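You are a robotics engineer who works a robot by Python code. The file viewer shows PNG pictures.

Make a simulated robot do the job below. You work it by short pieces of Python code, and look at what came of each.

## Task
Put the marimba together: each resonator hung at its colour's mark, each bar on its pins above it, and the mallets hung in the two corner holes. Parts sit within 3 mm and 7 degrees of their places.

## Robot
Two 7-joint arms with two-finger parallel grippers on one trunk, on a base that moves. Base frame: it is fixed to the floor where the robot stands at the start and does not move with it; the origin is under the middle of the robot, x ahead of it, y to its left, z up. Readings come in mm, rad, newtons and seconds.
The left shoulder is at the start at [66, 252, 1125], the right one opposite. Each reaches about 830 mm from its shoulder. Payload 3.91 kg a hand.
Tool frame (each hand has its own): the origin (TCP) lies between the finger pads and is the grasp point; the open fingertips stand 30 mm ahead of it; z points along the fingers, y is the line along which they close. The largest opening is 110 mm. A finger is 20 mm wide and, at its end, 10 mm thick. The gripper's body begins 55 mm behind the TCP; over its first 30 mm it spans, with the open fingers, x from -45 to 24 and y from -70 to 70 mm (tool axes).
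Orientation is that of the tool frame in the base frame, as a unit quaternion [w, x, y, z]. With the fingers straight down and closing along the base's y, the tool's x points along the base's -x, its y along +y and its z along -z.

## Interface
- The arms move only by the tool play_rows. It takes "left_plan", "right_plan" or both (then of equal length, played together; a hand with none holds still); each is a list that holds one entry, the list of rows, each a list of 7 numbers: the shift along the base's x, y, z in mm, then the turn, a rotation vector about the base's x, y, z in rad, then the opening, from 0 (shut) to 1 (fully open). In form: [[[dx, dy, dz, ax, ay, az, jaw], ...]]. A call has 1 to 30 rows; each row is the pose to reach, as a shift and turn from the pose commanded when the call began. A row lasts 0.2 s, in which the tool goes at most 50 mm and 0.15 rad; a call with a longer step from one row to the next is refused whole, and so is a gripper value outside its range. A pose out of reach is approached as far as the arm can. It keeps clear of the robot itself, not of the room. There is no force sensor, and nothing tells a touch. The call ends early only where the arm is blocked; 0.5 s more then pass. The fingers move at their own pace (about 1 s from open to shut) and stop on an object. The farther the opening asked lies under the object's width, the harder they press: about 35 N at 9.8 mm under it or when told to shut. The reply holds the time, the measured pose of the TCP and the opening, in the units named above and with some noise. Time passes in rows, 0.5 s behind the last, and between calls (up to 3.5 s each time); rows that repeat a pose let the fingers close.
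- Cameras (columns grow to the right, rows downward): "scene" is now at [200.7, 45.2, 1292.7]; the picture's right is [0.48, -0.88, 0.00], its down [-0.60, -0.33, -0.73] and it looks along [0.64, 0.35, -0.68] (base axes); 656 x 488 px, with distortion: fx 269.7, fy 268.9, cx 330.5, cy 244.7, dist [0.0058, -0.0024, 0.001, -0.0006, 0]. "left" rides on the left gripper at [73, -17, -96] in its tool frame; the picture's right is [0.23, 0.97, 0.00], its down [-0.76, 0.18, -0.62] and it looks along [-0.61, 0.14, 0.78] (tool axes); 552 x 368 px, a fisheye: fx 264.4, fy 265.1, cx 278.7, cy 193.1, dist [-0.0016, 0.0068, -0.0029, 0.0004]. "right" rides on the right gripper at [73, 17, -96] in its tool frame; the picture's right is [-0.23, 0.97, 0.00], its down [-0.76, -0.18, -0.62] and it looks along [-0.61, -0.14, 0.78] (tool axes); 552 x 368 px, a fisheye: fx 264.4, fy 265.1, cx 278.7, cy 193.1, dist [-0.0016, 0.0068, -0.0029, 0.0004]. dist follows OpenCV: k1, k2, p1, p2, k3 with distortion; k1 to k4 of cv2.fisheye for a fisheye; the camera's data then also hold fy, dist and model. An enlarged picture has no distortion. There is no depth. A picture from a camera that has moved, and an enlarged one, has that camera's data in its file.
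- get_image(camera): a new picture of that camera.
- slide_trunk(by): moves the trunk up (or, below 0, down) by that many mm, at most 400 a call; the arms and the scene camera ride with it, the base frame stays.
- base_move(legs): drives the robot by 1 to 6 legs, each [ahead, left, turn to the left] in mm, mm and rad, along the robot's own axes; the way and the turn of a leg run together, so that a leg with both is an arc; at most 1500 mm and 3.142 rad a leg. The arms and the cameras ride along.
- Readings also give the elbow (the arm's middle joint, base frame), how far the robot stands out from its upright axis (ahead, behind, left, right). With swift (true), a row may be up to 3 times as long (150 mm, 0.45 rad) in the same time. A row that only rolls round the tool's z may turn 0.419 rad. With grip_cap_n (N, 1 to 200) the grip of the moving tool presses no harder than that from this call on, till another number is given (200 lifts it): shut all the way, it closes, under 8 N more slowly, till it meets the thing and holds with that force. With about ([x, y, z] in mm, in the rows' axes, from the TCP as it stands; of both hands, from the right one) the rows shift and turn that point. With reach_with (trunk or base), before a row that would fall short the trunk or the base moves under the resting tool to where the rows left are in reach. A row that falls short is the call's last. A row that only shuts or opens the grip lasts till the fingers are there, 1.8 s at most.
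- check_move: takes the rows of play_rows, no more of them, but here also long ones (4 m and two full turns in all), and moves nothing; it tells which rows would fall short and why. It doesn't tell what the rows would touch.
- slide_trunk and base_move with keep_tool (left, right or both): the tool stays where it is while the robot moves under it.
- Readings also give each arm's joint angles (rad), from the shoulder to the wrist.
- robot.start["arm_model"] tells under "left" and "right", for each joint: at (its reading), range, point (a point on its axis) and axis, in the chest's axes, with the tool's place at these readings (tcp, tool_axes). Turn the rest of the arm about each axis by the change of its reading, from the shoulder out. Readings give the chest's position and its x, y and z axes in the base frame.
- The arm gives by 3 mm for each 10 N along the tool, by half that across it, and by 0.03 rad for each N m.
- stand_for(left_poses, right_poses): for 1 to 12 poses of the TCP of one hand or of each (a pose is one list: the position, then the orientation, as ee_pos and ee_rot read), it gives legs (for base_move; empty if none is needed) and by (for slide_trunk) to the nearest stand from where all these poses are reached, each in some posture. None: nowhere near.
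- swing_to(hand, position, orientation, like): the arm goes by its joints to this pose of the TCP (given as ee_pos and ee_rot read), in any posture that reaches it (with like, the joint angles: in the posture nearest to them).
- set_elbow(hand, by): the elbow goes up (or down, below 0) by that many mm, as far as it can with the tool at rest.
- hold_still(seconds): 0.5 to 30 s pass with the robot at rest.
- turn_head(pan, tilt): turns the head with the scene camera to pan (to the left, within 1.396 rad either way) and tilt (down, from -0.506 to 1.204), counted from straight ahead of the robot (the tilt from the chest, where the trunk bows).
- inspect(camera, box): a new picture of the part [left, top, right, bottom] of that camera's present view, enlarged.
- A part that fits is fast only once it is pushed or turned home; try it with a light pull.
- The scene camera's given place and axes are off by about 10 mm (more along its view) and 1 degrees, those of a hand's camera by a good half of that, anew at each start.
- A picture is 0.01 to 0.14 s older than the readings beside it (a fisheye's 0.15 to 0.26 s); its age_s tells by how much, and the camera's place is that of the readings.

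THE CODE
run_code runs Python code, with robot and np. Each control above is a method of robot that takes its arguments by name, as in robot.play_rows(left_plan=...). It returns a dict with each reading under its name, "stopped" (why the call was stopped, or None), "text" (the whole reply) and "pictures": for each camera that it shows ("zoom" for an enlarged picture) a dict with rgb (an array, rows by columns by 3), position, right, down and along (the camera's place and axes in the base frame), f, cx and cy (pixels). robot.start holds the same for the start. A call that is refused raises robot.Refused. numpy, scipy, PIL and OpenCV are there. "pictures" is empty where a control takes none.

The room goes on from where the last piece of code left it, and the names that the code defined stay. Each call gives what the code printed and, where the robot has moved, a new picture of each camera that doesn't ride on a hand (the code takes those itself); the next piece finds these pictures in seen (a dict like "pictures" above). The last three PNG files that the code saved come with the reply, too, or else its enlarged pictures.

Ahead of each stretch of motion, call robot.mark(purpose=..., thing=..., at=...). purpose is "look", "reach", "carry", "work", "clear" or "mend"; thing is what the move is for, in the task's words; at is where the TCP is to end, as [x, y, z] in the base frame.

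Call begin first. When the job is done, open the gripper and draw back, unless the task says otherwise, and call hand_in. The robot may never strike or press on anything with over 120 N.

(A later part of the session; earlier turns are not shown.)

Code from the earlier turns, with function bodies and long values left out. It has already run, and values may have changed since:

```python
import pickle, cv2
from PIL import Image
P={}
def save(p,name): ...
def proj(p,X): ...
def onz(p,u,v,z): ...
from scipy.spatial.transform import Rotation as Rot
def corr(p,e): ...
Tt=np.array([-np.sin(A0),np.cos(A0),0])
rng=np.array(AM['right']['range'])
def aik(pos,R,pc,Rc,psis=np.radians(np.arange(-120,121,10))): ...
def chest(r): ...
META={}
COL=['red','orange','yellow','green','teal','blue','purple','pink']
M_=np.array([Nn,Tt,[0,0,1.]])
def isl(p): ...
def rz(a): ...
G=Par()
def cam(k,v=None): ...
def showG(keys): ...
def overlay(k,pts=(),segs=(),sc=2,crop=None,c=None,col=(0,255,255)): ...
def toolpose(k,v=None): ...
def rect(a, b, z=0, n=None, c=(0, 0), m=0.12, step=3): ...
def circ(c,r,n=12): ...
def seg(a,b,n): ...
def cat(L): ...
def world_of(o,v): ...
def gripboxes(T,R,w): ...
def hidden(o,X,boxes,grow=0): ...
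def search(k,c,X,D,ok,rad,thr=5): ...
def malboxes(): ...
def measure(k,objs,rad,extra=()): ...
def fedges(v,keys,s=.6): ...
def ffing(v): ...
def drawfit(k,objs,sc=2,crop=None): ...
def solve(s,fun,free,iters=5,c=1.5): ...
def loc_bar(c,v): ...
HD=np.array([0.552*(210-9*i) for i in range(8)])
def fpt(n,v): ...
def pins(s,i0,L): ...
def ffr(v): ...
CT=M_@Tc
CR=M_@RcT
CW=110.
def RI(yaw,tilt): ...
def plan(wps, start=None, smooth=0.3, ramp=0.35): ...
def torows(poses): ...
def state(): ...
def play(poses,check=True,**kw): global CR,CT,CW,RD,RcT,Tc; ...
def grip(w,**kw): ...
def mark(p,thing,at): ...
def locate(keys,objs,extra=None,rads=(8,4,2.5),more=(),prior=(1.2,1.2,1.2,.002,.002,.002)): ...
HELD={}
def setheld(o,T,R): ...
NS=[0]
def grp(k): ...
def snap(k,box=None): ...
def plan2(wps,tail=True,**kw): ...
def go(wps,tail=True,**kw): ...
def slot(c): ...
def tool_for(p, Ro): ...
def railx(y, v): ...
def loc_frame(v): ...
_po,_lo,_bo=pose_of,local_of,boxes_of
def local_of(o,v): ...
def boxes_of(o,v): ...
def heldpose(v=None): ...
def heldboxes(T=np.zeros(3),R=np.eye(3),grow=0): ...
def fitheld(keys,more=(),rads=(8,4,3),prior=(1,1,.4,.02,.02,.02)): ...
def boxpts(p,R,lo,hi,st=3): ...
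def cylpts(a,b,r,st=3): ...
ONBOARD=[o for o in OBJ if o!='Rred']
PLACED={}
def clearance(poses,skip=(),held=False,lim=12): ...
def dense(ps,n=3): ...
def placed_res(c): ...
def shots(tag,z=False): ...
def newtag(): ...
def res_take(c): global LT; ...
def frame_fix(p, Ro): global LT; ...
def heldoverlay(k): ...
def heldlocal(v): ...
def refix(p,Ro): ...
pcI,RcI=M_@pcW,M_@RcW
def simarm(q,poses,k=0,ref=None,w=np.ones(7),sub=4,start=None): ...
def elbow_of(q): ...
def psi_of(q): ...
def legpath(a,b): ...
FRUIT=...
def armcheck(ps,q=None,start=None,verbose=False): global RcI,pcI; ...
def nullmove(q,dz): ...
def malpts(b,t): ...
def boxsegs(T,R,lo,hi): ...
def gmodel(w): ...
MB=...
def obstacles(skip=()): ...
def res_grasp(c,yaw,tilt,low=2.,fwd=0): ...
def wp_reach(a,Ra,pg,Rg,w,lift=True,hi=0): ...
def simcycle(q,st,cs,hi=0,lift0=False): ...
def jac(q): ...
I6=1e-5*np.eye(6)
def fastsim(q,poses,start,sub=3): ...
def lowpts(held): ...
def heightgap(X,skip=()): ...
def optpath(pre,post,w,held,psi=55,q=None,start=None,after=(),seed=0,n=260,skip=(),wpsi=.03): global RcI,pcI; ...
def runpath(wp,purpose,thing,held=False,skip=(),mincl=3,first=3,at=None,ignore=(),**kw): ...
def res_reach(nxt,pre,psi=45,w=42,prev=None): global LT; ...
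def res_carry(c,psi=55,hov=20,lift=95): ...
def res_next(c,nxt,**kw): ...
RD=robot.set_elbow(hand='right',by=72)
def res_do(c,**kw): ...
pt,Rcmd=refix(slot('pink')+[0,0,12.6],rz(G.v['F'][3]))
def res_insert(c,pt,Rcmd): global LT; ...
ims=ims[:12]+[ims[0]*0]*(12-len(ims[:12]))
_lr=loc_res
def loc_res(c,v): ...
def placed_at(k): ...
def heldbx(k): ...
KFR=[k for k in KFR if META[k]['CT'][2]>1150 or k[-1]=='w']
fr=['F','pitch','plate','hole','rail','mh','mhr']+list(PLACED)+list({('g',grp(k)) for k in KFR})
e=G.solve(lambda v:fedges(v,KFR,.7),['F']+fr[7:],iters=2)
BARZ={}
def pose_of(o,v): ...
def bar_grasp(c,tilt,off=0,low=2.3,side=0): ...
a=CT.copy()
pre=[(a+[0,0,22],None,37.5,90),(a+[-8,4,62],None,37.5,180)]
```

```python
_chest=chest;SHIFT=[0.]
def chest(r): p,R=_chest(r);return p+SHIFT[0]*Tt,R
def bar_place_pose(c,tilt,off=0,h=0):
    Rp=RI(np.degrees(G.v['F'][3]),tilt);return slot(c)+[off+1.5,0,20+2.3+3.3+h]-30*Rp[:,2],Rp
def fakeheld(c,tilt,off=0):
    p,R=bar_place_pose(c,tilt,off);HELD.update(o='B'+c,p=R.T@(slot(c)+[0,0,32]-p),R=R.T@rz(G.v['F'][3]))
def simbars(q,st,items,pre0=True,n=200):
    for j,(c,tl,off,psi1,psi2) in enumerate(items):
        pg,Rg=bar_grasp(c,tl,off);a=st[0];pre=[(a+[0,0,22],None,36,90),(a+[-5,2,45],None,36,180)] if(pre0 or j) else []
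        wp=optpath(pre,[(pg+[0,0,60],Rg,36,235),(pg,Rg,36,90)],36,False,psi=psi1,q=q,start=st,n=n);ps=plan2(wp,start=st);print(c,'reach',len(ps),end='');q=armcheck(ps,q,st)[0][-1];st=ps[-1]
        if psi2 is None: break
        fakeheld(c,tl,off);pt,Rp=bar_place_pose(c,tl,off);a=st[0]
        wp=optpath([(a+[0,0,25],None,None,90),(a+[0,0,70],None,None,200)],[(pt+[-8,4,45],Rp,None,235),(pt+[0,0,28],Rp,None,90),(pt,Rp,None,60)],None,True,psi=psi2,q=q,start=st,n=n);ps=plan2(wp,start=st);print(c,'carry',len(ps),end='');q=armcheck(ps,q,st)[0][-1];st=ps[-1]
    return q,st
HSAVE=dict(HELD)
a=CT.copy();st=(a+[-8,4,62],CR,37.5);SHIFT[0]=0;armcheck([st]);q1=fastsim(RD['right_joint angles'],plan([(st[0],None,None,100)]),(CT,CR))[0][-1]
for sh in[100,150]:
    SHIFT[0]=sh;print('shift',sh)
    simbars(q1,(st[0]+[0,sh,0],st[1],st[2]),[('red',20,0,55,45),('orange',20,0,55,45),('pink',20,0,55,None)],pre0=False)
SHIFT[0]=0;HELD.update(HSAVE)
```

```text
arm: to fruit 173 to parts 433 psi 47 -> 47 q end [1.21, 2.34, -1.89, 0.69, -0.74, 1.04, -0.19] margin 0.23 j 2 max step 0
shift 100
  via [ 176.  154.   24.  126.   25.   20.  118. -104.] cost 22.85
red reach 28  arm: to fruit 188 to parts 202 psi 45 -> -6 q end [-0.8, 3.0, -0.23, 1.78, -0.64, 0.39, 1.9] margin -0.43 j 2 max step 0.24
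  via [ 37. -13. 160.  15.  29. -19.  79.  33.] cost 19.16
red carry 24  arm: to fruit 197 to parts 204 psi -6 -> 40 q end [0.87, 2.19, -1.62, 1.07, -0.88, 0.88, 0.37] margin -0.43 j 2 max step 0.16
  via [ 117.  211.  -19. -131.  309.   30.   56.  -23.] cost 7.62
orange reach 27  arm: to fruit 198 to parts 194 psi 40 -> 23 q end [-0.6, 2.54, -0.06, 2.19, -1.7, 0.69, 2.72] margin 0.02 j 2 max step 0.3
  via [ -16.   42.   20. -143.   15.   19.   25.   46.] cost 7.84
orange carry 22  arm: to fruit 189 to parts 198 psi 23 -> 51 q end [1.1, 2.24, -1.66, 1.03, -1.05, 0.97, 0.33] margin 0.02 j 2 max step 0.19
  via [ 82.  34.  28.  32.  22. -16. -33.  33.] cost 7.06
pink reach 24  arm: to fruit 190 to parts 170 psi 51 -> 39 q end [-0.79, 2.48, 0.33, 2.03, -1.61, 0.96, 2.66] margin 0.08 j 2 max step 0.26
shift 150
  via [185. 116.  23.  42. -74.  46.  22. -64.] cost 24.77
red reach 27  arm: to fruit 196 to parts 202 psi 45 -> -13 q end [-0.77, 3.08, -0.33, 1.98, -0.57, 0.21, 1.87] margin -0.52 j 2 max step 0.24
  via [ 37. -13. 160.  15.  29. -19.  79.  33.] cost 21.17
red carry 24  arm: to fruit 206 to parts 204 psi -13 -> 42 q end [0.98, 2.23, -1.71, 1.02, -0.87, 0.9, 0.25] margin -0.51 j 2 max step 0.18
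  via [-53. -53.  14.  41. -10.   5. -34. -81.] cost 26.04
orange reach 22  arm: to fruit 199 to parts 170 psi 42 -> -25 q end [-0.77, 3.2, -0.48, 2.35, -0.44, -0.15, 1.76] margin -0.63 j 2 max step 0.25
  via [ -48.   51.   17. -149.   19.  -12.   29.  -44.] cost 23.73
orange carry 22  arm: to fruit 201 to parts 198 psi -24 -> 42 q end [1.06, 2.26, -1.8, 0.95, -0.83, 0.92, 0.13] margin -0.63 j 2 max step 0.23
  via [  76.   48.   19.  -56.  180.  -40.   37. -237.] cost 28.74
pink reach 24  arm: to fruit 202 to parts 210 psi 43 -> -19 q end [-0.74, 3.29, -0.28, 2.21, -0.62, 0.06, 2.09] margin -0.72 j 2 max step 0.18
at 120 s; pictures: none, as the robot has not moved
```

```python
LIM=.02
def fastsim(q,poses,start,sub=3):
    q=np.array(q,float);Q=[];PP=[];prev=start;err=0;hi=rng[1,1]-LIM
    for cur in poses:
        for s in range(1,sub+1):
            f=s/sub;pt=RcI.T@(prev[0]*(1-f)+cur[0]*f-pcI);Rr=RcI.T@(prev[1]*(1-f)+cur[1]*f)
            for it in range(2 if s==sub else 1):
                T,RT,pts,J=jac(q);D=Rr@RT.T;e=np.array([*((pt-T)/300),(D[2,1]-D[1,2])/2,(D[0,2]-D[2,0])/2,(D[1,0]-D[0,1])/2])
                dq=J.T@np.linalg.solve(J@J.T+I6,e)
                if q[1]+dq[1]>hi:
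                    d1=hi-q[1];e2=e-J[:,1]*d1;J[:,1]=0;dq=J.T@np.linalg.solve(J@J.T+I6*10,e2);dq[1]=d1
                q=q+dq
        err=max(err,np.linalg.norm(e));prev=cur;Q.append(q.copy());PP.append(pts)
    return np.array(Q),pcI+np.array(PP)@RcI.T,err
def simarm(q,poses,start=None): return fastsim(q,poses,start,4)[0]
a=CT.copy()
for tl in[20,15]:
  for c in['red','orange','pink']:
    pg,Rg=bar_grasp(c,tl);d,o=aik(M_.T@pg,M_.T@Rg,*chest(RD),np.radians(np.arange(0,120,5)))
    print(c,tl,round(d),[(x[0],round(x[3],2)) for x in o if x[1][1]>np.pi/2 and x[1][5]>0])
pg,Rg=bar_grasp('red',20)
for via in[[(np.array([850,-250,1170.]),Rg,36,235),(np.array([640,100,1125.]),Rg,36,235)],[(np.array([900,-300,1165.]),Rg,36,235),(np.array([700,150,1110.]),Rg,36,235)]]:
    ps=plan2(pre+via+[(pg+[0,0,60],Rg,36,235),(pg,Rg,36,90)]);print(len(ps),end='');Q,*_=armcheck(ps);print(robot.check_move(right_plan=[torows(ps[:30])])['text'])
print(Q.round(2).tolist()[10:])
```

```text
red 20 544 [(40, np.float64(0.03)), (45, np.float64(0.05)), (50, np.float64(0.01))]
orange 20 441 [(30, np.float64(0.04)), (35, np.float64(0.11)), (40, np.float64(0.17)), (45, np.float64(0.23)), (50, np.float64(0.26)), (55, np.float64(0.2)), (60, np.float64(0.14)), (65, np.float64(0.05))]
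pink 20 486 [(45, np.float64(0.05)), (50, np.float64(0.1)), (55, np.float64(0.05))]
red 15 548 [(35, np.float64(0.0)), (40, np.float64(0.05)), (45, np.float64(0.06)), (50, np.float64(0.02))]
orange 15 445 [(25, np.float64(0.01)), (30, np.float64(0.07)), (35, np.float64(0.14)), (40, np.float64(0.2)), (45, np.float64(0.26)), (50, np.float64(0.29)), (55, np.float64(0.24)), (60, np.float64(0.17)), (65, np.float64(0.08))]
pink 15 488 [(40, np.float64(0.03)), (45, np.float64(0.08)), (50, np.float64(0.12)), (55, np.float64(0.07)), (60, np.float64(0.01))]
29  arm: to fruit 157 to parts 199 psi 48 -> 39 q end [-1.06, 2.55, 0.5, 1.31, -1.31, 1.04, 2.09] margin 0.02 j 2 max step 0.23
every row is in reach
30  arm: to fruit 157 to parts 199 psi 48 -> 39 q end [-1.06, 2.55, 0.5, 1.31, -1.31, 1.04, 2.09] margin 0.02 j 2 max step 0.21
every row is in reach
[[0.36, 2.46, -1.3, 1.63, -0.74, 0.66, 0.68], [0.25, 2.47, -1.2, 1.68, -0.74, 0.63, 0.79], [0.14, 2.48, -1.09, 1.7, -0.73, 0.62, 0.89], [0.03, 2.5, -0.97, 1.71, -0.72, 0.61, 0.98], [-0.08, 2.51, -0.86, 1.69, -0.7, 0.62, 1.06], [-0.19, 2.53, -0.74, 1.66, -0.68, 0.64, 1.13], [-0.29, 2.55, -0.63, 1.6, -0.66, 0.67, 1.2], [-0.39, 2.55, -0.5, 1.52, -0.68, 0.73, 1.28], [-0.49, 2.55, -0.36, 1.42, -0.7, 0.8, 1.34], [-0.6, 2.55, -0.22, 1.29, -0.73, 0.88, 1.4], [-0.67, 2.55, -0.09, 1.25, -0.81, 0.93, 1.5], [-0.7, 2.55, 0.04, 1.31, -0.93, 0.95, 1.66], [-0.76, 2.55, 0.17, 1.35, -1.04, 0.99, 1.81], [-0.84, 2.55, 0.32, 1.36, -1.15, 1.05, 1.94], [-0.92, 2.55, 0.44, 1.35, -1.24, 1.09, 2.03], [-0.96, 2.55, 0.47, 1.34, -1.27, 1.08, 2.05], [-1.01, 2.55, 0.48, 1.33, -1.29, 1.06, 2.07], [-1.05, 2.55, 0.49, 1.32, -1.31, 1.04, 2.08], [-1.06, 2.55, 0.5, 1.31, -1.31, 1.04, 2.08], [-1.06, 2.55, 0.5, 1.31, -1.31, 1.04, 2.09]]
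at 120 s; pictures: scene
```

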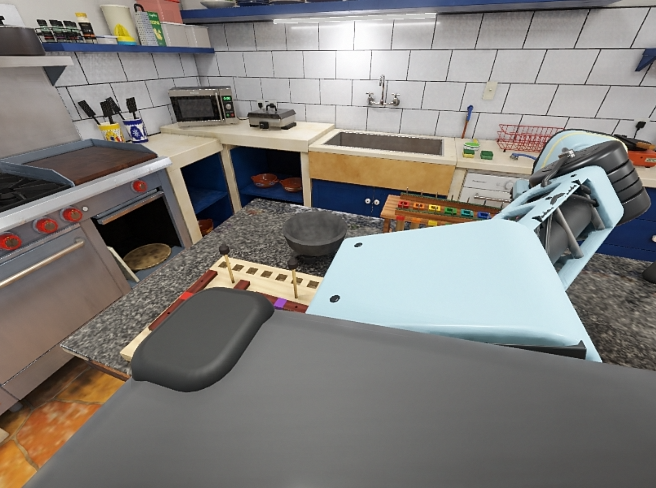

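```python
import inspect as _I
def optpath(pre,post,w,held,psi=55,q=None,start=None,after=(),seed=0,n=260,skip=(),wpsi=.03,w2=6):
    global pcI,RcI
    pcW,RcW=chest(RD);pcI,RcI=M_@pcW,M_@RcW
    q=np.array(RD['right_joint angles'] if q is None else q);start=start or (CT,CR,CW)
    A=pre[-1][0] if pre else start[0];Ra=[start[1]]+[x[1] for x in pre if x[1] is not None];Ra=Ra[-1];B,Rb=post[0][0],post[0][1];rvab=Rot.from_matrix(Rb@Ra.T).as_rotvec();LP=lowpts(held)
    def build(x): return list(pre)+[(A+(B-A)*f+x[4*i:4*i+3],Rot.from_rotvec(rvab*np.clip(f+x[4*i+3]/150,0,1)).as_matrix()@Ra,w,235) for i,f in enumerate([1/3,2/3])]+list(post)
    def cost(x):
        wp=build(x);pts=[(A,Ra)]+[(a[0],a[1]) for a in wp[len(pre):len(pre)+3]]
        T=sum(max(np.linalg.norm(b[0]-a[0])/235,np.arccos(np.clip((np.trace(b[1]@a[1].T)-1)/2,-1,1))/.68) for a,b in zip(pts,pts[1:]))
        ln=sum(np.linalg.norm(b[0]-a[0]) for a,b in zip(pts,pts[1:]))
        X=np.vstack([(a[0]*(1-f)+b[0]*f)+LP@(a[1]*(1-f)+b[1]*f).T for a,b in zip(pts,pts[1:]) for f in np.linspace(0,1,12)])
        gap=heightgap(X,skip);c=T+ln/300+.15*np.clip(-gap,0,None).sum()
        seq=[];prev=start
        for p_,R_,_,_ in wp+list(after):
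            R_=prev[1] if R_ is None else R_;k=max(1,int(np.linalg.norm(p_-prev[0])/45+.99),int(np.arccos(np.clip((np.trace(R_@prev[1].T)-1)/2,-1,1))/.2+.99))
            dv=Rot.from_matrix(R_@prev[1].T).as_rotvec();RR=Rot.from_rotvec(np.outer(np.arange(1,k+1)/k,dv)).as_matrix()@prev[1]
            seq+=[(prev[0]+(p_-prev[0])*(j+1)/k,RR[j]) for j in range(k)];prev=(p_,R_)
        Q,PP,err=fastsim(q,seq,start,2)
        mg=np.minimum(Q-rng[:,0],rng[:,1]-Q).min(0);m2=mg[1];mg[1]=1;S=np.concatenate([PP[:,3]*(1-f)+PP[:,j]*f for j in(1,5) for f in(0,.2,.45)])
        dm=np.linalg.norm(S[:,None]-FRUIT[::3],axis=2).min();st=np.abs(np.diff(Q,axis=0)).max()
        a=PP[-1,5]-PP[-1,1];a/=np.linalg.norm(a);u=np.array([0,0,1.])-a*a[2];e=PP[-1,3]-PP[-1,1];ps_=np.degrees(np.arctan2(e@np.cross(a,u),e@u))
        return c+25*max(0,.14-mg.min())+w2*max(0,.14-m2)+.08*max(0,135-dm)+6*max(0,st-.3)+wpsi*max(0,abs(ps_-psi)-6)+200*max(0,err-.01)+3*(Q[-1,1]<1.6)+8*max(0,.5-Q[:,3].min())
    rs=np.random.RandomState(seed);best=np.array([0,0,25,0,0,0,25,0.]);cb=cost(best);sg=45
    for i in range(n):
        x=best+rs.randn(8)*sg*(rs.rand(8)<.5);c=cost(x)
        if c<cb: best,cb=x,c
        sg=max(6,sg*.992)
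    print('  via',best.round(),'cost',round(cb,2));return build(best)
def runpath(wp,purpose,thing,held=False,skip=(),mincl=3,first=3,at=None,ignore=(),**kw):
    ps=plan2(wp);cl=clearance(dense(ps)[first:],held=held,lim=8,skip=skip);print(len(ps),'rows',cl)
    Q,dm,dl,mg=armcheck(ps);m2=mg[1];mg[1]=1
    assert all(v[0]>mincl for k,v in cl.items() if k.split('/')[0] not in ignore) and dm>100 and dl>85 and mg.min()>.03 and m2>.01
    mark(purpose,thing,ps[-1][0] if at is None else at);play(ps,**kw)
def barshots():
    global LT
    LT=newtag();snap(LT,[150,0,420,270]);snap(LT+'w',[60,20,480,300]);return [LT,LT+'w']
def bar_reach(c,pre,tilt=20,off=0,w=35,psi=50,stop=0,side=0,mincl=1.5,up=60,**kw):
    pg,Rg=bar_grasp(c,tilt,off,side=side)
    post=[(pg+[0,0,up],Rg,w,235)]+([(pg+[0,0,stop],Rg,w,110)] if stop else [(pg+[0,0,20],Rg,w,150),(pg,Rg,w,50)])
    wp=optpath(pre,post,w,False,psi=psi,after=[(pg,None,None,50)] if stop else (),**kw)
    runpath(wp,'reach',c+' bar',skip=['B'+c],ignore=list(PLACED),mincl=mincl,at=pg)
    T,R=locate(barshots(),ONBOARD);d=R.T@(pose_of('B'+c,G.v)[0]-T);print('  bar in tool',d,'tool vs grasp',T-pg);return T,R,pg,Rg
mark('clear','pink resonator',CT+[-8,4,62]);grip(37.5);placed_res('pink')
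bar_reach('red',pre,20,20,psi=48)
save(np.hstack([drawfit(LT,ONBOARD,sc=1),P[LT+'w']['rgb']]),'a.png')
```

```text
t 120.4 stop None tcp [ 990.  -594.7 1097. ] err [ 1.  -0.7  0.1] rot [-0.16, -0.13, -0.06] w 37.7 elbow [ 616. -515. 1311.] q [1.36, 2.28, -2.01, 0.63, -0.77, 0.96, -0.22] chest [184.9, -314.6, 1259.0] {"right joints allow a turn about the tool's z of": [3.491, -2.793]}
  via [ 42.   5.  66. 128. -68.  21.  50. 116.] cost 9.01
29 rows {'Bpink/tip2': (2.3, 83), 'Rpurple/tip': (2.9, 0), 'Rpink/tip': (4.2, 0), 'Bpink/tip': (4.3, 76), 'Rpurple/tip2': (6.6, 0), 'Rpink/tip2': (7.6, 0)}
  arm: to fruit 157 to parts 186 psi 48 -> 36 q end [-1.05, 2.55, 0.44, 1.28, -1.26, 1.0, 2.03] margin 0.02 j 2 max step 0.22
t 126.3 stop None tcp [540.  195.8 977.4] err [-0.4 -0.6 -0.4] rot [-0.0, -0.05, -0.09] w 35.6 elbow [ 521.  -59. 1327.] q [-1.08, 2.51, 0.51, 1.28, -1.32, 1.04, 2.04] chest [185.1, -314.9, 1259.2] {"right joints allow a turn about the tool's z of": [0.873, -5.061]}
  seen 148 med 0.44 tool [539.7 195.6 979.2] vs cmd [-0.7 -0.8  1.4] [0.04, -0.08, -0.14] g [ 1.   1.  -1.3] [0.02, -0.06, 0.04]
  bar in tool [-17.9  -0.8  18.2] tool vs grasp [-0.7 -0.8  1.4]
at 126 s; pictures: scene, a.png
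```

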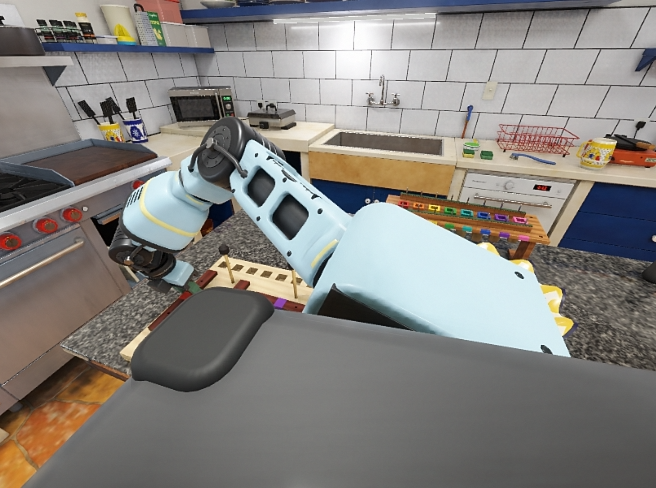

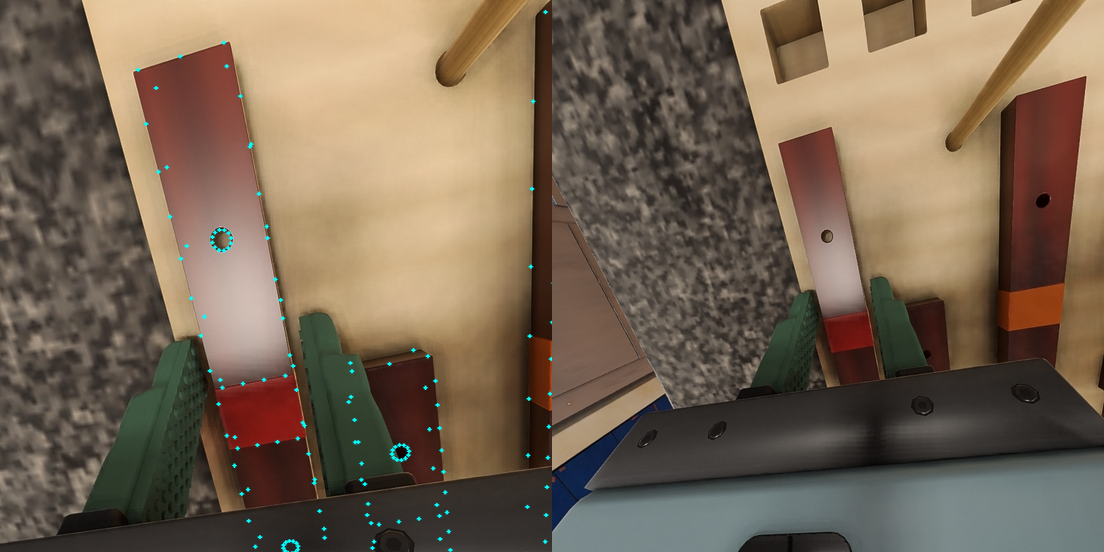

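```python
LIM=.052
def heldshots():
    ks=barshots();snap(LT+'z',[205,20,345,160]);snap(LT+'y',[225,120,365,260]);return ks
def bar_take(c,wlo=25,whi=29.5):
    o='B'+c;grip(0);ks=heldshots();assert wlo<RD['right_width']<whi,RD['right_width']
    T,R=locate(ks,[x for x in ONBOARD if x!=o],extra=malboxes()+boxes_of(o,G.v)) if len(ONBOARD)>1 else (CT,CR)
    setheld(o,T,R);HELD['p'][1]=-.1;dr=fitheld([LT,LT+'z',LT+'y'],rads=(9,4,3),prior=(1.5,1,.7,.005,.005,.02))
    f=HELD['R'].T@np.array([1.,0,0])
    ONBOARD.remove(o);print('  held at',HELD['p'],'in world',T+R@HELD['p'],np.degrees(Rot.from_matrix(R@HELD['R']).as_rotvec()).round(2).tolist());return dr
def bar_target(c,h=0): return slot(c)+[0,0,G.v['rail'][0]+12+h],rz(G.v['F'][3])
def holes_off(c,T,R):
    p,Ro=T+R@HELD['p'],R@HELD['R'];d=HD[COL.index(c)]/2
    return [p+Ro@[s*d,0,-12]-fpt(f'pin_{c}_{n}',G.v) for s,n in[(1,'F'),(-1,'N')]]
def bar_fix(c,h=0):
    ks=heldshots();p0_,R0_=HELD['p'].copy(),HELD['R'].copy();dr=fitheld([LT,LT+'z',LT+'y'],rads=(6,3),prior=(.7,.4,.5,.005,.02,.01))
    T,R=locate(ks,['F']+list(PLACED),extra=heldboxes(CT,CR,1.5));print('  holes vs pin tips',*holes_off(c,T,R))
    pt,Rt_=tool_for(*bar_target(c,h));return pt+(CT-T)*[1,1,0],Rt_@R.T@CR,dr,T,R
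def bar_carry(c,psi=55,pre=None,**kw):
    ph,Rh=tool_for(*bar_target(c,21+6));a=CT.copy()
    wp=optpath(pre or [(a+[0,0,22],None,None,80),(a+[0,0,60],None,None,200)],[(ph+[-6,4,22],Rh,None,235),(ph,Rh,None,80)],None,True,psi=psi,after=[(ph-[0,0,27],None,None,100)],**kw)
    runpath(wp,'carry',c+' bar',held=True,mincl=1.5,at=tool_for(*bar_target(c))[0])
    return bar_fix(c)
def heightgap(X,skip=()):
    cyl=[(b[0],b[1],12+32,b[2]+16) for k,(a,b) in MB.items() if 'M'+k not in skip]+[(860,-25,145,1050),(630,-425,215,1165)]
    g=X[:,2]-975
    for x,y,r,z in cyl: g=np.minimum(g,np.maximum(np.hypot(X[:,0]-x,X[:,1]-y)-r,X[:,2]-z))
    f=G.v['F'];return np.minimum(g,np.maximum(np.maximum(np.abs(X[:,0]-f[0])-100,np.abs(X[:,1]-f[1])-245),X[:,2]-(f[2]+41+16)))
dr=bar_take('red');save(np.hstack([dr(LT+'z',1),dr(LT+'y',1)]),'b.png')
pt,Rcmd,dr,T,R=bar_carry('red')
save(np.hstack([drawfit(LT,['F'],sc=1),dr(LT+'z',1),dr(LT+'y',1)]),'a.png')
```

```text
t 126.9 stop None tcp [541.5 196.9 977.7] err [ 1.2  0.4 -0.1] rot [-0.0, -0.05, -0.09] w 27.2 elbow [ 525.  -58. 1327.] q [-1.08, 2.51, 0.51, 1.28, -1.32, 1.04, 2.04] chest [184.9, -314.9, 1259.2] {"right joints allow a turn about the tool's z of": [0.873, -5.061]}
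  seen 71 med 0.19 tool [540.3 196.1 978. ] vs cmd [-0.1 -0.4  0.2] [0.0, -0.07, -0.06] g [ 0.4  0.1 -0.2] [0.01, -0.0, -0.03]
  held 67 med 0.53 shift [-0.3  0.6 -0.5] deg [0.14, -0.24, -0.28] sd [0.05, 0.09, 0.18] [0.24, 0.17, 0.08]
  held at [-18.4  -0.7  17.1] in world [528.8 196.4 955.5] [0.15, -0.24, 1.68]
  via [ -47.   46.  173.   28.   49.   23.   31. -150.] cost 6.92
24 rows {'pins/held': (6.0, 68)}
  arm: to fruit 166 to parts 187 psi 41 -> 66 q end [1.0, 1.98, -1.23, 0.87, -1.33, 1.2, 0.55] margin 0.06 j 2 max step 0.27
t 131.9 stop None tcp [1009.  -272.7 1144.1] err [2.1 0.2 0.8] rot [0.12, -0.07, 0.11] w 27.2 elbow [ 662. -397. 1338.] q [0.96, 1.99, -1.23, 0.87, -1.29, 1.18, 0.54] chest [184.8, -313.2, 1257.5] {"right joints allow a turn about the tool's z of": [2.443, -3.491]}
  held 68 med 0.48 shift [ 0.  -0.2 -0. ] deg [0.17, -0.34, 0.04] sd [0.06, 0.08, 0.18] [0.24, 0.2, 0.08]
  seen 308 med 0.16 tool [1006.4 -272.6 1145.6] vs cmd [-0.5  0.3  2.3] [0.12, -0.04, 0.05] g [-0.3  1.2 -2. ] [-0.02, -0.02, 0.05]
  holes vs pin tips [-0.4  0.3  8.7] [-0.4  0.1  7.9]
at 132 s; pictures: scene, b.png, a.png
```

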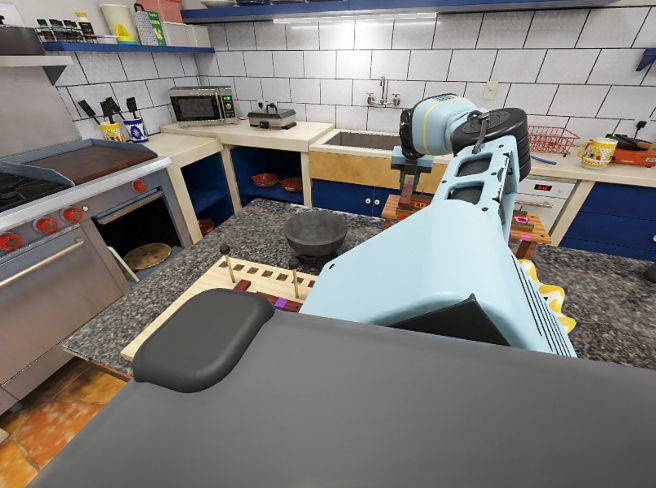

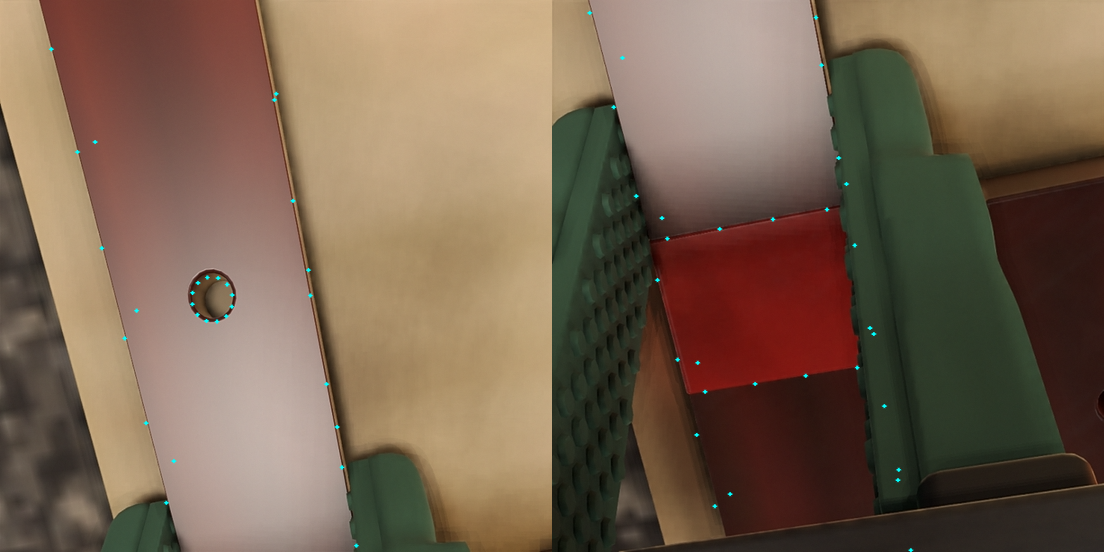

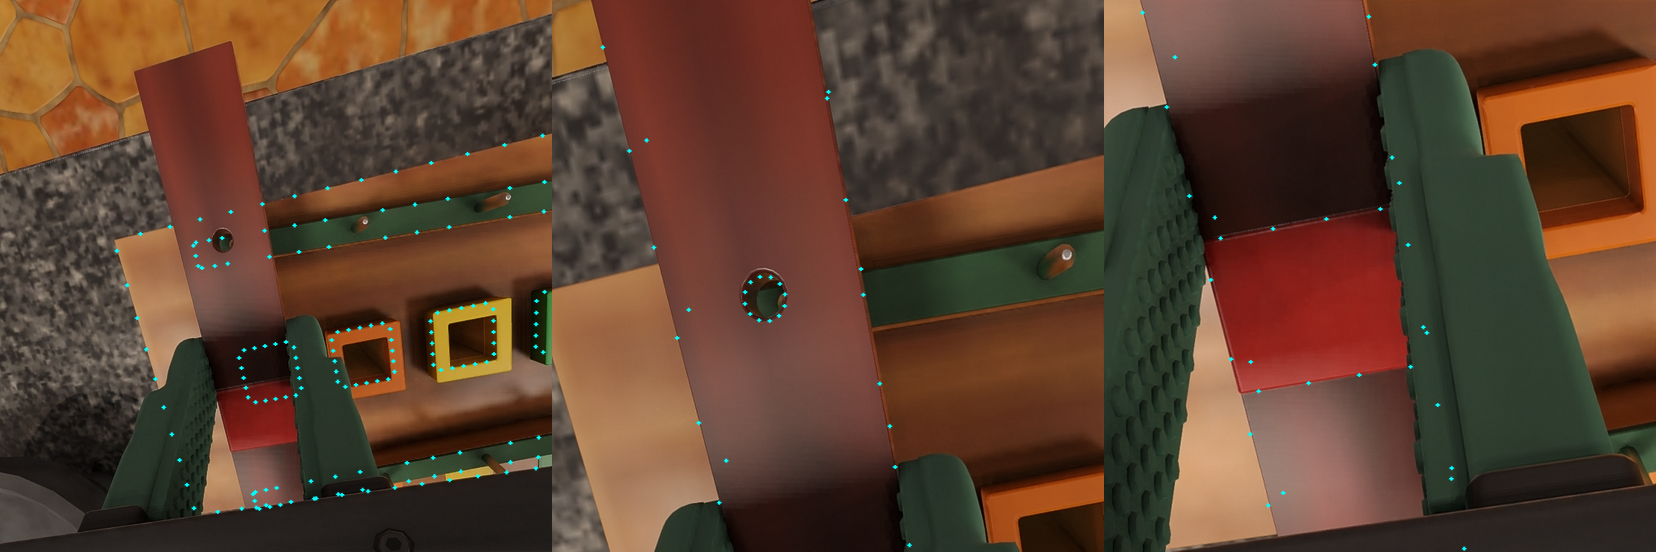

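```python
_hl=heldlocal
def heldlocal(v):
    o=HELD['o']
    if o[0]!='B': return _hl(v)
    i=COL.index(o[1:]);d=HD[i]/2;L=210-9*i
    return cat([rect(L,28,0,(60,10),m=.04),circ([d,0,0],v['hro'][0],24),circ([-d,0,0],v['hro'][0],24),seg([12,-14,.1],[12,14,.1],10),seg([-12,-14,.1],[-12,14,.1],10)])
G.add('hro',3.35)
old=P[LT+'z']['rgb'].copy();ks=heldshots();print(np.abs(old.astype(int)-P[LT+'z']['rgb']).mean(),P[LT]['age_s'])
setheld('Bred',*toolpose('rk%d'%(NS[0]-2)));HELD['p'][1]=-.1
dr=fitheld([LT,LT+'z',LT+'y'],rads=(7,3,2),prior=(1,1,.7,.005,.01,.02),more=['hro']);print(G.v['hro'],HELD['p'])
T,R=locate(ks,['F']+list(PLACED),extra=heldboxes(CT,CR,1.5));print('  holes vs pin tips',*holes_off('red',T,R))
save(np.hstack([dr(LT,1),dr(LT+'z',1),dr(LT+'y',1)]),'a.png')
```

```text
3.7099381695022053 0.25
  held 198 med 0.32 shift [ 0.1  0.4 -0.4] deg [0.12, -0.15, -0.18] sd [0.03, 0.04, 0.11] [0.24, 0.12, 0.04]
[3.4] [-18.1  -0.5  17.2]
  seen 307 med 0.16 tool [1006.4 -272.6 1145.6] vs cmd [-0.5  0.3  2.3] [0.12, -0.04, 0.05] g [-0.3  1.2 -2. ] [-0.02, -0.02, 0.05]
  holes vs pin tips [-0.1  0.3  8.3] [-0.1  0.   8.4]
at 132 s; pictures: a.png
```

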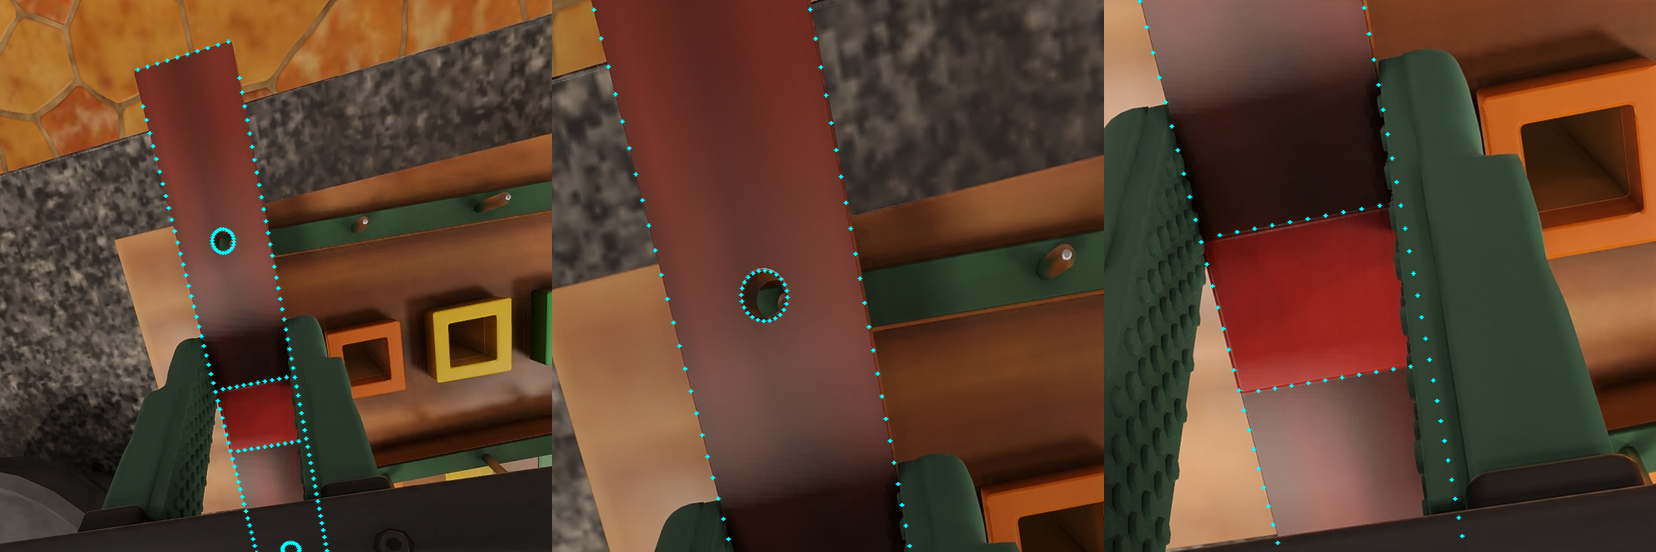

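```python
def bar_fix(c,h=0):
    ks=heldshots();dr=fitheld([LT,LT+'z',LT+'y'],rads=(6,3,2),prior=(.7,.4,.5,.005,.02,.01))
    T,R=locate(ks,['F']+list(PLACED),extra=heldboxes(CT,CR,1.5));print('  holes vs pin tips',*holes_off(c,T,R))
    pt,Rt_=tool_for(*bar_target(c,h));return pt+(CT-T)*[1,1,0],Rt_@R.T@CR,dr,T,R
def bar_lower(c,pt,Rcmd):
    z0=CT[2]-pt[2]
    go([(pt+[0,0,z0-3],Rcmd,None,25),(pt+[0,0,z0-11],None,None,25),(pt,None,None,40)])
    pt2,_,dr,T,R=bar_fix(c);d=T+R@HELD['p']-bar_target(c)[0];print('  bar rel place',d);return d,dr
pt,Rt_=tool_for(*bar_target('red',.2));pt=pt+(CT-T)*[.5,.5,0];Rcmd=Rt_@R.T@CR;print(pt-CT)
d,dr=bar_lower('red',pt,Rcmd)
save(np.hstack([drawfit(LT,['F'],sc=1),dr(LT+'z',1),dr(LT+'y',1)]),'a.png')
```

```text
[ -0.1   0.  -26.8]
t 133.3 stop None tcp [1007.7 -273.8 1116.5] err [ 0.9 -0.9  0.1] rot [0.22, -0.02, 0.26] w 27.2 elbow [ 664. -396. 1328.] q [1.0, 1.98, -1.33, 0.9, -1.27, 1.12, 0.56] chest [184.8, -313.2, 1257.5] {"right joints allow a turn about the tool's z of": [2.443, -3.491]}
  held 194 med 0.36 shift [ 0. -0.  0.] deg [0.01, 0.02, 0.01] sd [0.03, 0.04, 0.11] [0.24, 0.12, 0.04]
  seen 249 med 0.14 tool [1006.8 -273.4 1117.8] vs cmd [ 0.  -0.5  1.4] [0.18, 0.02, 0.14] g [ 0.4  0.3 -1.4] [-0.02, 0.01, 0.13]
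  holes vs pin tips [  0.2  -0.5 -19.5] [  0.2  -0.7 -19.3]
  bar rel place [ 0.2 -0.7  1.6]
at 133 s; pictures: scene, a.png
```

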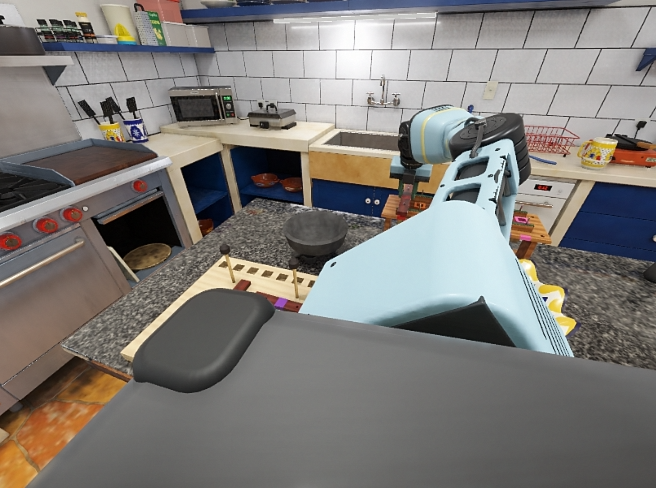

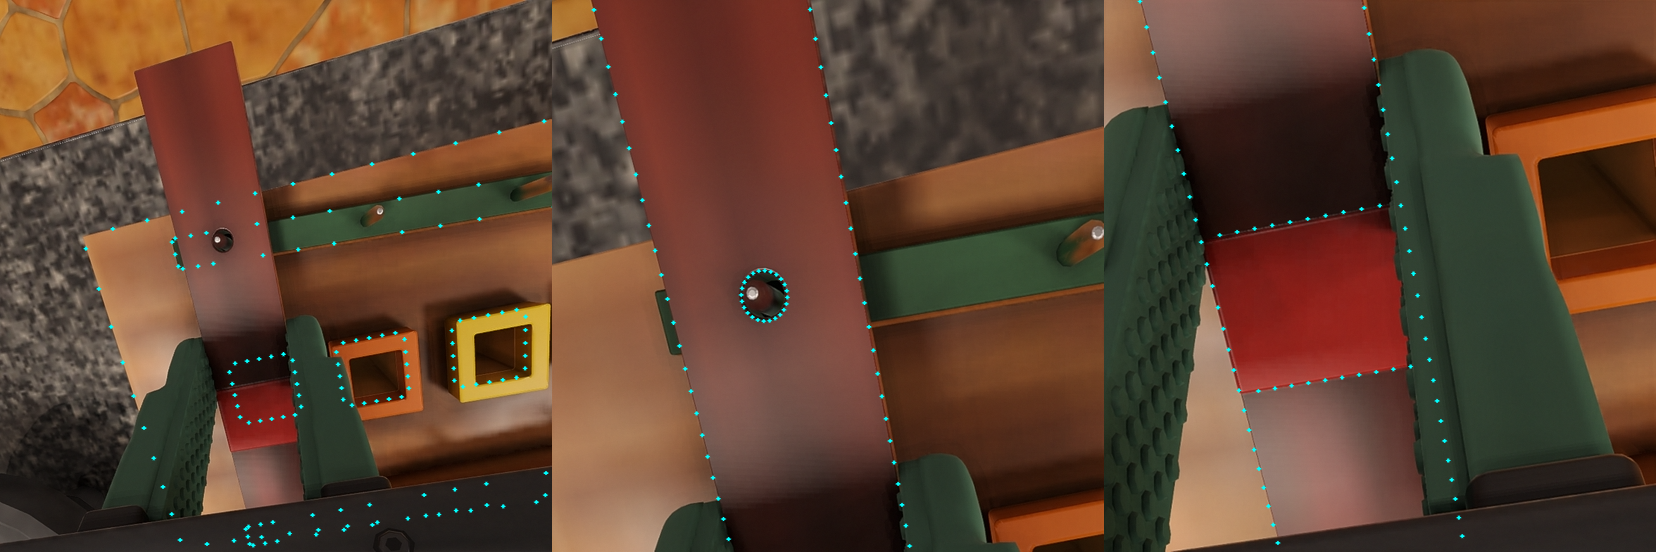

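```python
def placed_bar(c):
    o='B'+c;p,Ro=bar_target(c);G.v[o]=np.array([p[0],p[1],G.v['F'][3],HD[COL.index(c)]]);G.v['Z'+o]=np.array([p[2]]);BARZ[o]=1;PLACED[o]=1
def bar_release(c,w=35):
    mark('clear',c+' bar',CT+[-4,2,45]);grip(w);placed_bar(c);a=CT.copy();return [(a+[0,0,20],None,w,90),(a+[-4,2,45],None,w,180)]
def bar_carry(c,psi=55,pre=None,**kw):
    ph,Rh=tool_for(*bar_target(c,21+6));a=CT.copy()
    wp=optpath(pre or [(a+[0,0,22],None,None,80),(a+[0,0,60],None,None,200)],[(ph+[-5,3,30],Rh,None,235),(ph+[0,0,14],Rh,None,90),(ph,Rh,None,55)],None,True,psi=psi,after=[(ph-[0,0,27],None,None,100)],**kw)
    runpath(wp,'carry',c+' bar',held=True,mincl=1.5,at=tool_for(*bar_target(c))[0])
    return bar_fix(c,.1)
pre=bar_release('red');bar_reach('orange',pre,20,0,w=37,psi=48);im0=P[LT]['rgb']
dr=bar_take('orange');a=CT.copy()
pt,Rcmd,dr,T,R=bar_carry('orange',pre=[(a+[0,0,22],None,None,80),(a+[0,-8,90],None,None,200)])
save(np.hstack([im0,drawfit(LT,['F','Bred'],sc=1),dr(LT+'z',1)]),'a.png')
```

```text
t 133.9 stop None tcp [1007.6 -273.8 1116.5] err [ 0.8 -0.9  0.1] rot [0.24, -0.02, 0.15] w 35.1 elbow [ 664. -396. 1328.] q [1.0, 1.98, -1.33, 0.9, -1.27, 1.11, 0.56] chest [184.7, -313.2, 1257.5] {"right joints allow a turn about the tool's z of": [2.443, -3.491]}
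  via [-20.   6.  31.  12.  18.   9.  56. -32.] cost 4.75
21 rows {'Bred/tip': (4.4, 0), 'Bred/tip2': (7.7, 0)}
  arm: to fruit 164 to parts 195 psi 62 -> 48 q end [-0.86, 2.3, 0.44, 1.83, -1.62, 1.08, 2.41] margin 0.27 j 2 max step 0.37
t 138.7 stop None tcp [519.   87.6 977.5] err [-0.1  1.4 -0.3] rot [-0.15, -0.03, 0.02] w 36.0 elbow [ 620. -177. 1148.] q [1.0, 1.06, -0.95, 1.82, -2.18, 1.83, 2.16] chest [186.1, -314.5, 1259.3] {"right joints allow a turn about the tool's z of": [0.873, -5.236]}
  seen 198 med 0.37 tool [518.1  85.4 979.8] vs cmd [-1.  -0.8  2. ] [0.03, -0.04, -0.1] g [ 1.3  1.4 -1.7] [-0.01, -0.21, 0.06]
  bar in tool [ 1.  -0.8 25.7] tool vs grasp [-1.  -0.8  2. ]
t 139.3 stop None tcp [519.1  87.6 977.7] err [-0.   1.4 -0.1] rot [-0.0, 0.08, -0.08] w 27.8 elbow [ 620. -177. 1148.] q [1.0, 1.06, -0.95, 1.82, -2.18, 1.83, 2.16] chest [186.1, -314.6, 1259.4] {"right joints allow a turn about the tool's z of": [0.873, -5.236]}
  seen 191 med 0.33 tool [518.6  85.7 978.2] vs cmd [-0.5 -0.6  0.4] [0.08, -0.0, -0.06] g [ 0.8  0.6 -0.3] [0.07, -0.08, -0.06]
  held 123 med 0.5 shift [ 0.5  0.5 -1.5] deg [-0.1, -0.37, -0.11] sd [0.17, 0.05, 0.24] [0.28, 0.23, 0.06]
  held at [ 1.1 -0.6 25.6] in world [528.4  86.5 954.5] [-0.1, -0.37, 1.25]
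  via [ -6.  18.  24. 101.  -2.   7.  12. -97.] cost 13.01
21 rows {'pins/held': (6.0, 59)}
  arm: to fruit 78 to parts 110 psi 103 -> 76 q end [1.28, 2.12, -1.35, 1.07, -1.49, 1.25, 0.59] margin 0.01 j 6 max step 0.18
Traceback (most recent call last):
  File "code76", line 13, in <module>
    pt,Rcmd,dr,T,R=bar_carry('orange',pre=[(a+[0,0,22],None,None,80),(a+[0,-8,90],None,None,200)])
                   ~~~~~~~~~^^^^^^^^^^^^^^^^^^^^^^^^^^^^^^^^^^^^^^^^^^^^^^^^^^^^^^^^^^^^^^^^^^^^^^
  File "code76", line 9, in bar_carry
    runpath(wp,'carry',c+' bar',held=True,mincl=1.5,at=tool_for(*bar_target(c))[0])
    ~~~~~~~^^^^^^^^^^^^^^^^^^^^^^^^^^^^^^^^^^^^^^^^^^^^^^^^^^^^^^^^^^^^^^^^^^^^^^^^
  File "code72", line 34, in runpath
    assert all(v[0]>mincl for k,v in cl.items() if k.split('/')[0] not in ignore) and dm>100 and dl>85 and mg.min()>.03 and m2>.01
           ^^^^^^^^^^^^^^^^^^^^^^^^^^^^^^^^^^^^^^^^^^^^^^^^^^^^^^^^^^^^^^^^^^^^^^^^^^^^^^^^^^^^^^^^^^^^^^^^^^^^^^^^^^^^^^^^^^^^^^^
AssertionError
at 139 s; pictures: scene, 337_zoom.png, 338_zoom.png, 339_zoom.png
```

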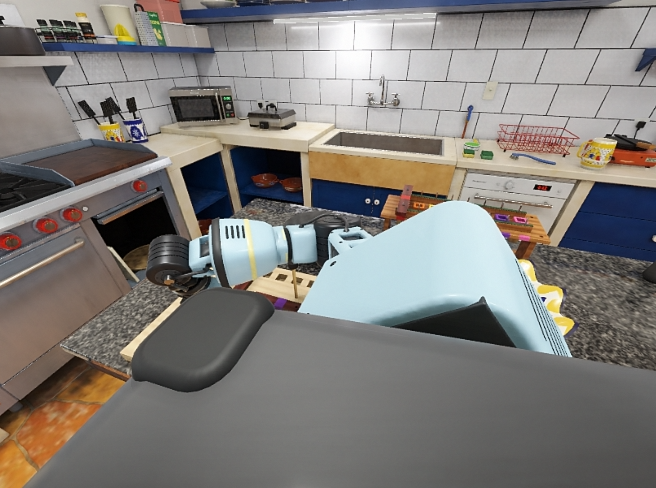

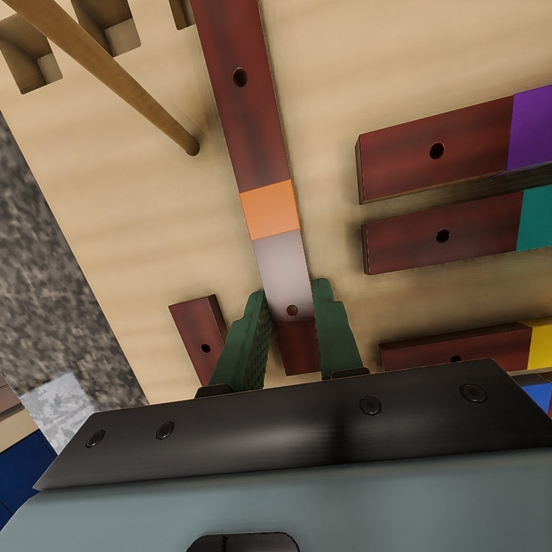

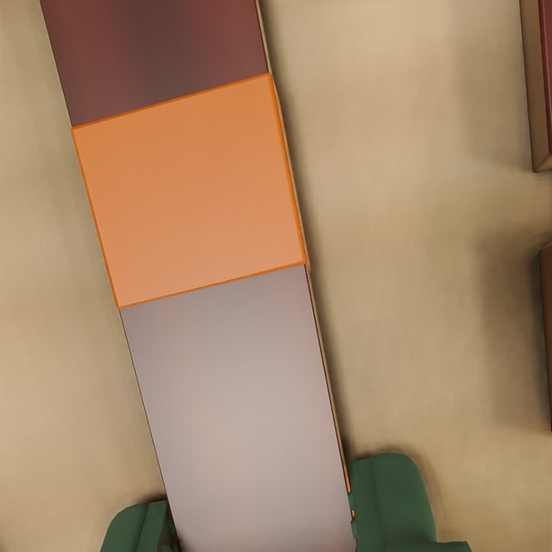

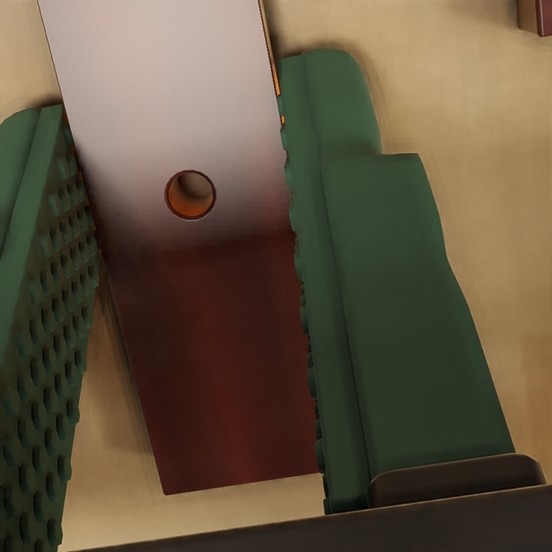

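```python
k1='rk%d'%(NS[0]-1);k2=LT;print(k1,k2,META[k1]['t'],META[k2]['t'])
save(np.hstack([drawfit(k1+'w',ONBOARD+['Borange'],sc=1),drawfit(k2+'w',ONBOARD+['Borange'],sc=1)]),'a.png')
snap('rq1',[0,0,552,368]);snap('rq2');save(np.hstack([P['rq1']['rgb'],np.pad(P['rq2']['rgb'],((0,184),(0,0),(0,0)))]),'b.png')
P['zq']=robot.inspect(camera='scene',box=[120,190,380,330])['pictures']['zoom'];save(P['zq'],'c.png')
```

```text
rk33 rk34 138.7 139.3
at 139 s; pictures: a.png, b.png, c.png
```

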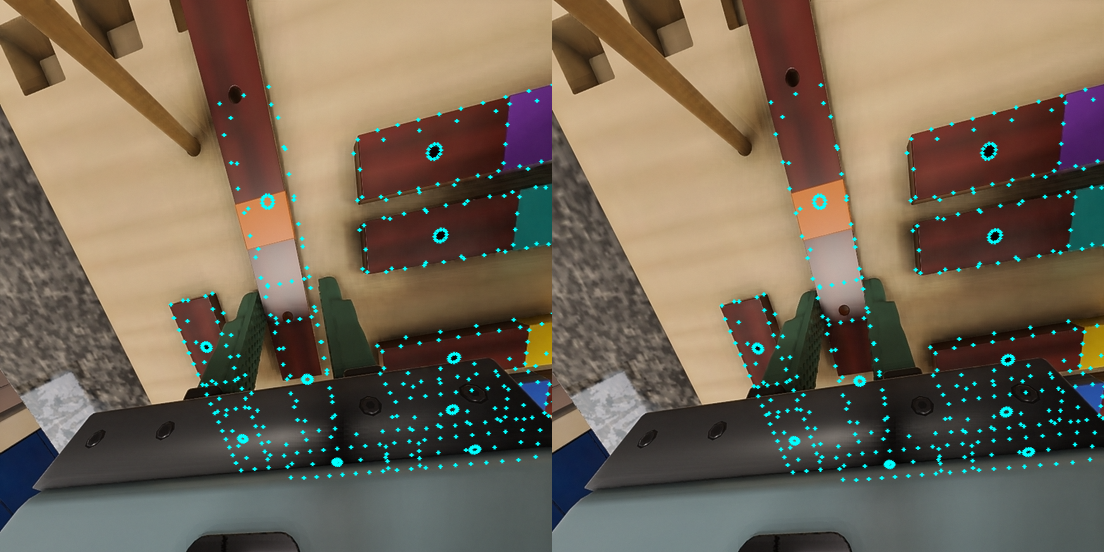

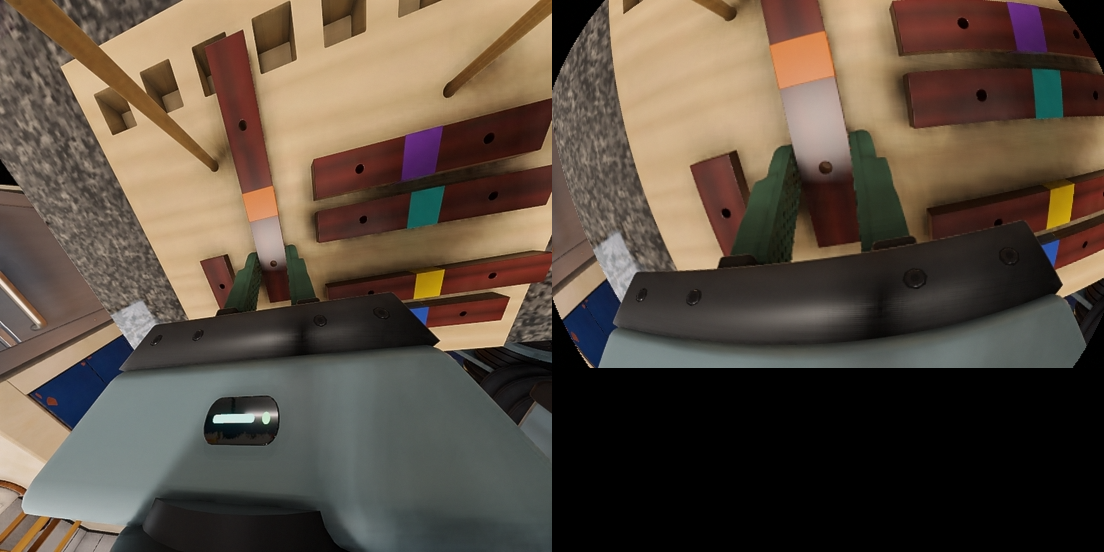

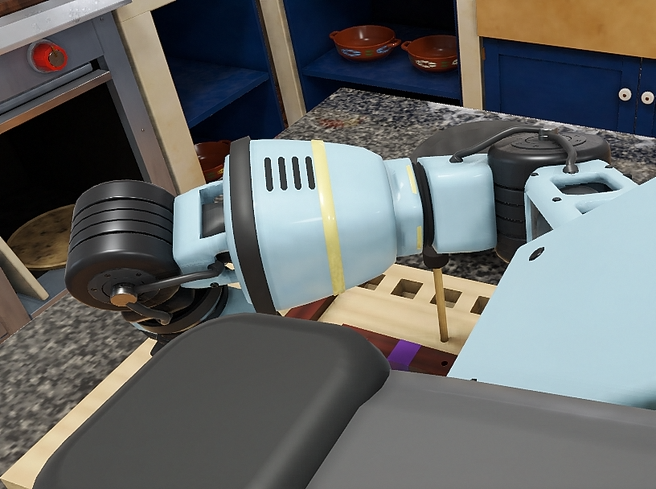

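```python
import glob,os
fs=sorted(glob.glob('*scene*'),key=os.path.getmtime);print(len(fs),fs[-8:]);print(os.listdir('.')[:10])
ims=[np.array(Image.open(f))[...,:3] for f in fs[-6:] if f.endswith('png')]
if ims: 
    cr_=[cv2.resize(im[230:330,170:330],None,fx=4,fy=4,interpolation=cv2.INTER_CUBIC) for im in ims];cr_+= [cr_[0]*0]*(6-len(cr_));save(np.vstack([np.hstack(cr_[:3]),np.hstack(cr_[3:])]),'a.png')
for k in[k1+'w',k2+'w']:
    c=cam(k);uv=[(235,95),(287,316)] if k[:4]==k1 else [(240,77),(292,310)]
    X=[onz(c,*u,956) for u in uv];print(k,X,np.linalg.norm(X[0]-X[1]))
```

```text
0 []
['now.json', '.link', '.new', 'a.png', '.mark', 'c.png', '.shown', 'printed.txt', 'pics', 'b.png']
rk33w [array([629.2,  92.8, 956. ]), array([519. ,  89.9, 956. ])] 110.229463301248
rk34w [array([634.2,  88.7, 956. ]), array([523.1,  86. , 956. ])] 111.09526007372615
at 139 s; pictures: none, as the robot has not moved
```

```python
fs=sorted(glob.glob('pics/*scene*'));print(len(fs),fs[-8:])
ims=[np.array(Image.open(f))[...,:3] for f in fs[-6:]]
cr_=[cv2.resize(im[230:330,170:330],None,fx=3.5,fy=3.5,interpolation=cv2.INTER_CUBIC) for im in ims];cr_+= [cr_[0]*0]*(6-len(cr_))
c=cam('s4') if 0 else isl(corr(P['s4'],G.v['Escene']))
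for im in cr_:
    for X in[[629,103,956],[629,75,956],[679,103,956],[679,75,956]]:
        u=(proj(c,X)[0]-[170,230]+.5)*3.5;cv2.circle(im,tuple(int(x) for x in u),2,(0,255,255),-1)
save(np.vstack([np.hstack(cr_[:3]),np.hstack(cr_[3:])]),'a.png')
```

```text
76 ['pics/306_scene.json', 'pics/306_scene.png', 'pics/318_scene.json', 'pics/318_scene.png', 'pics/329_scene.json', 'pics/329_scene.png', 'pics/340_scene.json', 'pics/340_scene.png']
Traceback (most recent call last):
  File "code79", line 3, in <module>
    ims=[np.array(Image.open(f))[...,:3] for f in fs[-6:]]
                  ~~~~~~~~~~^^^
PIL.UnidentifiedImageError: cannot identify image file 'pics/318_scene.json'
at 139 s; pictures: none, as the robot has not moved
```

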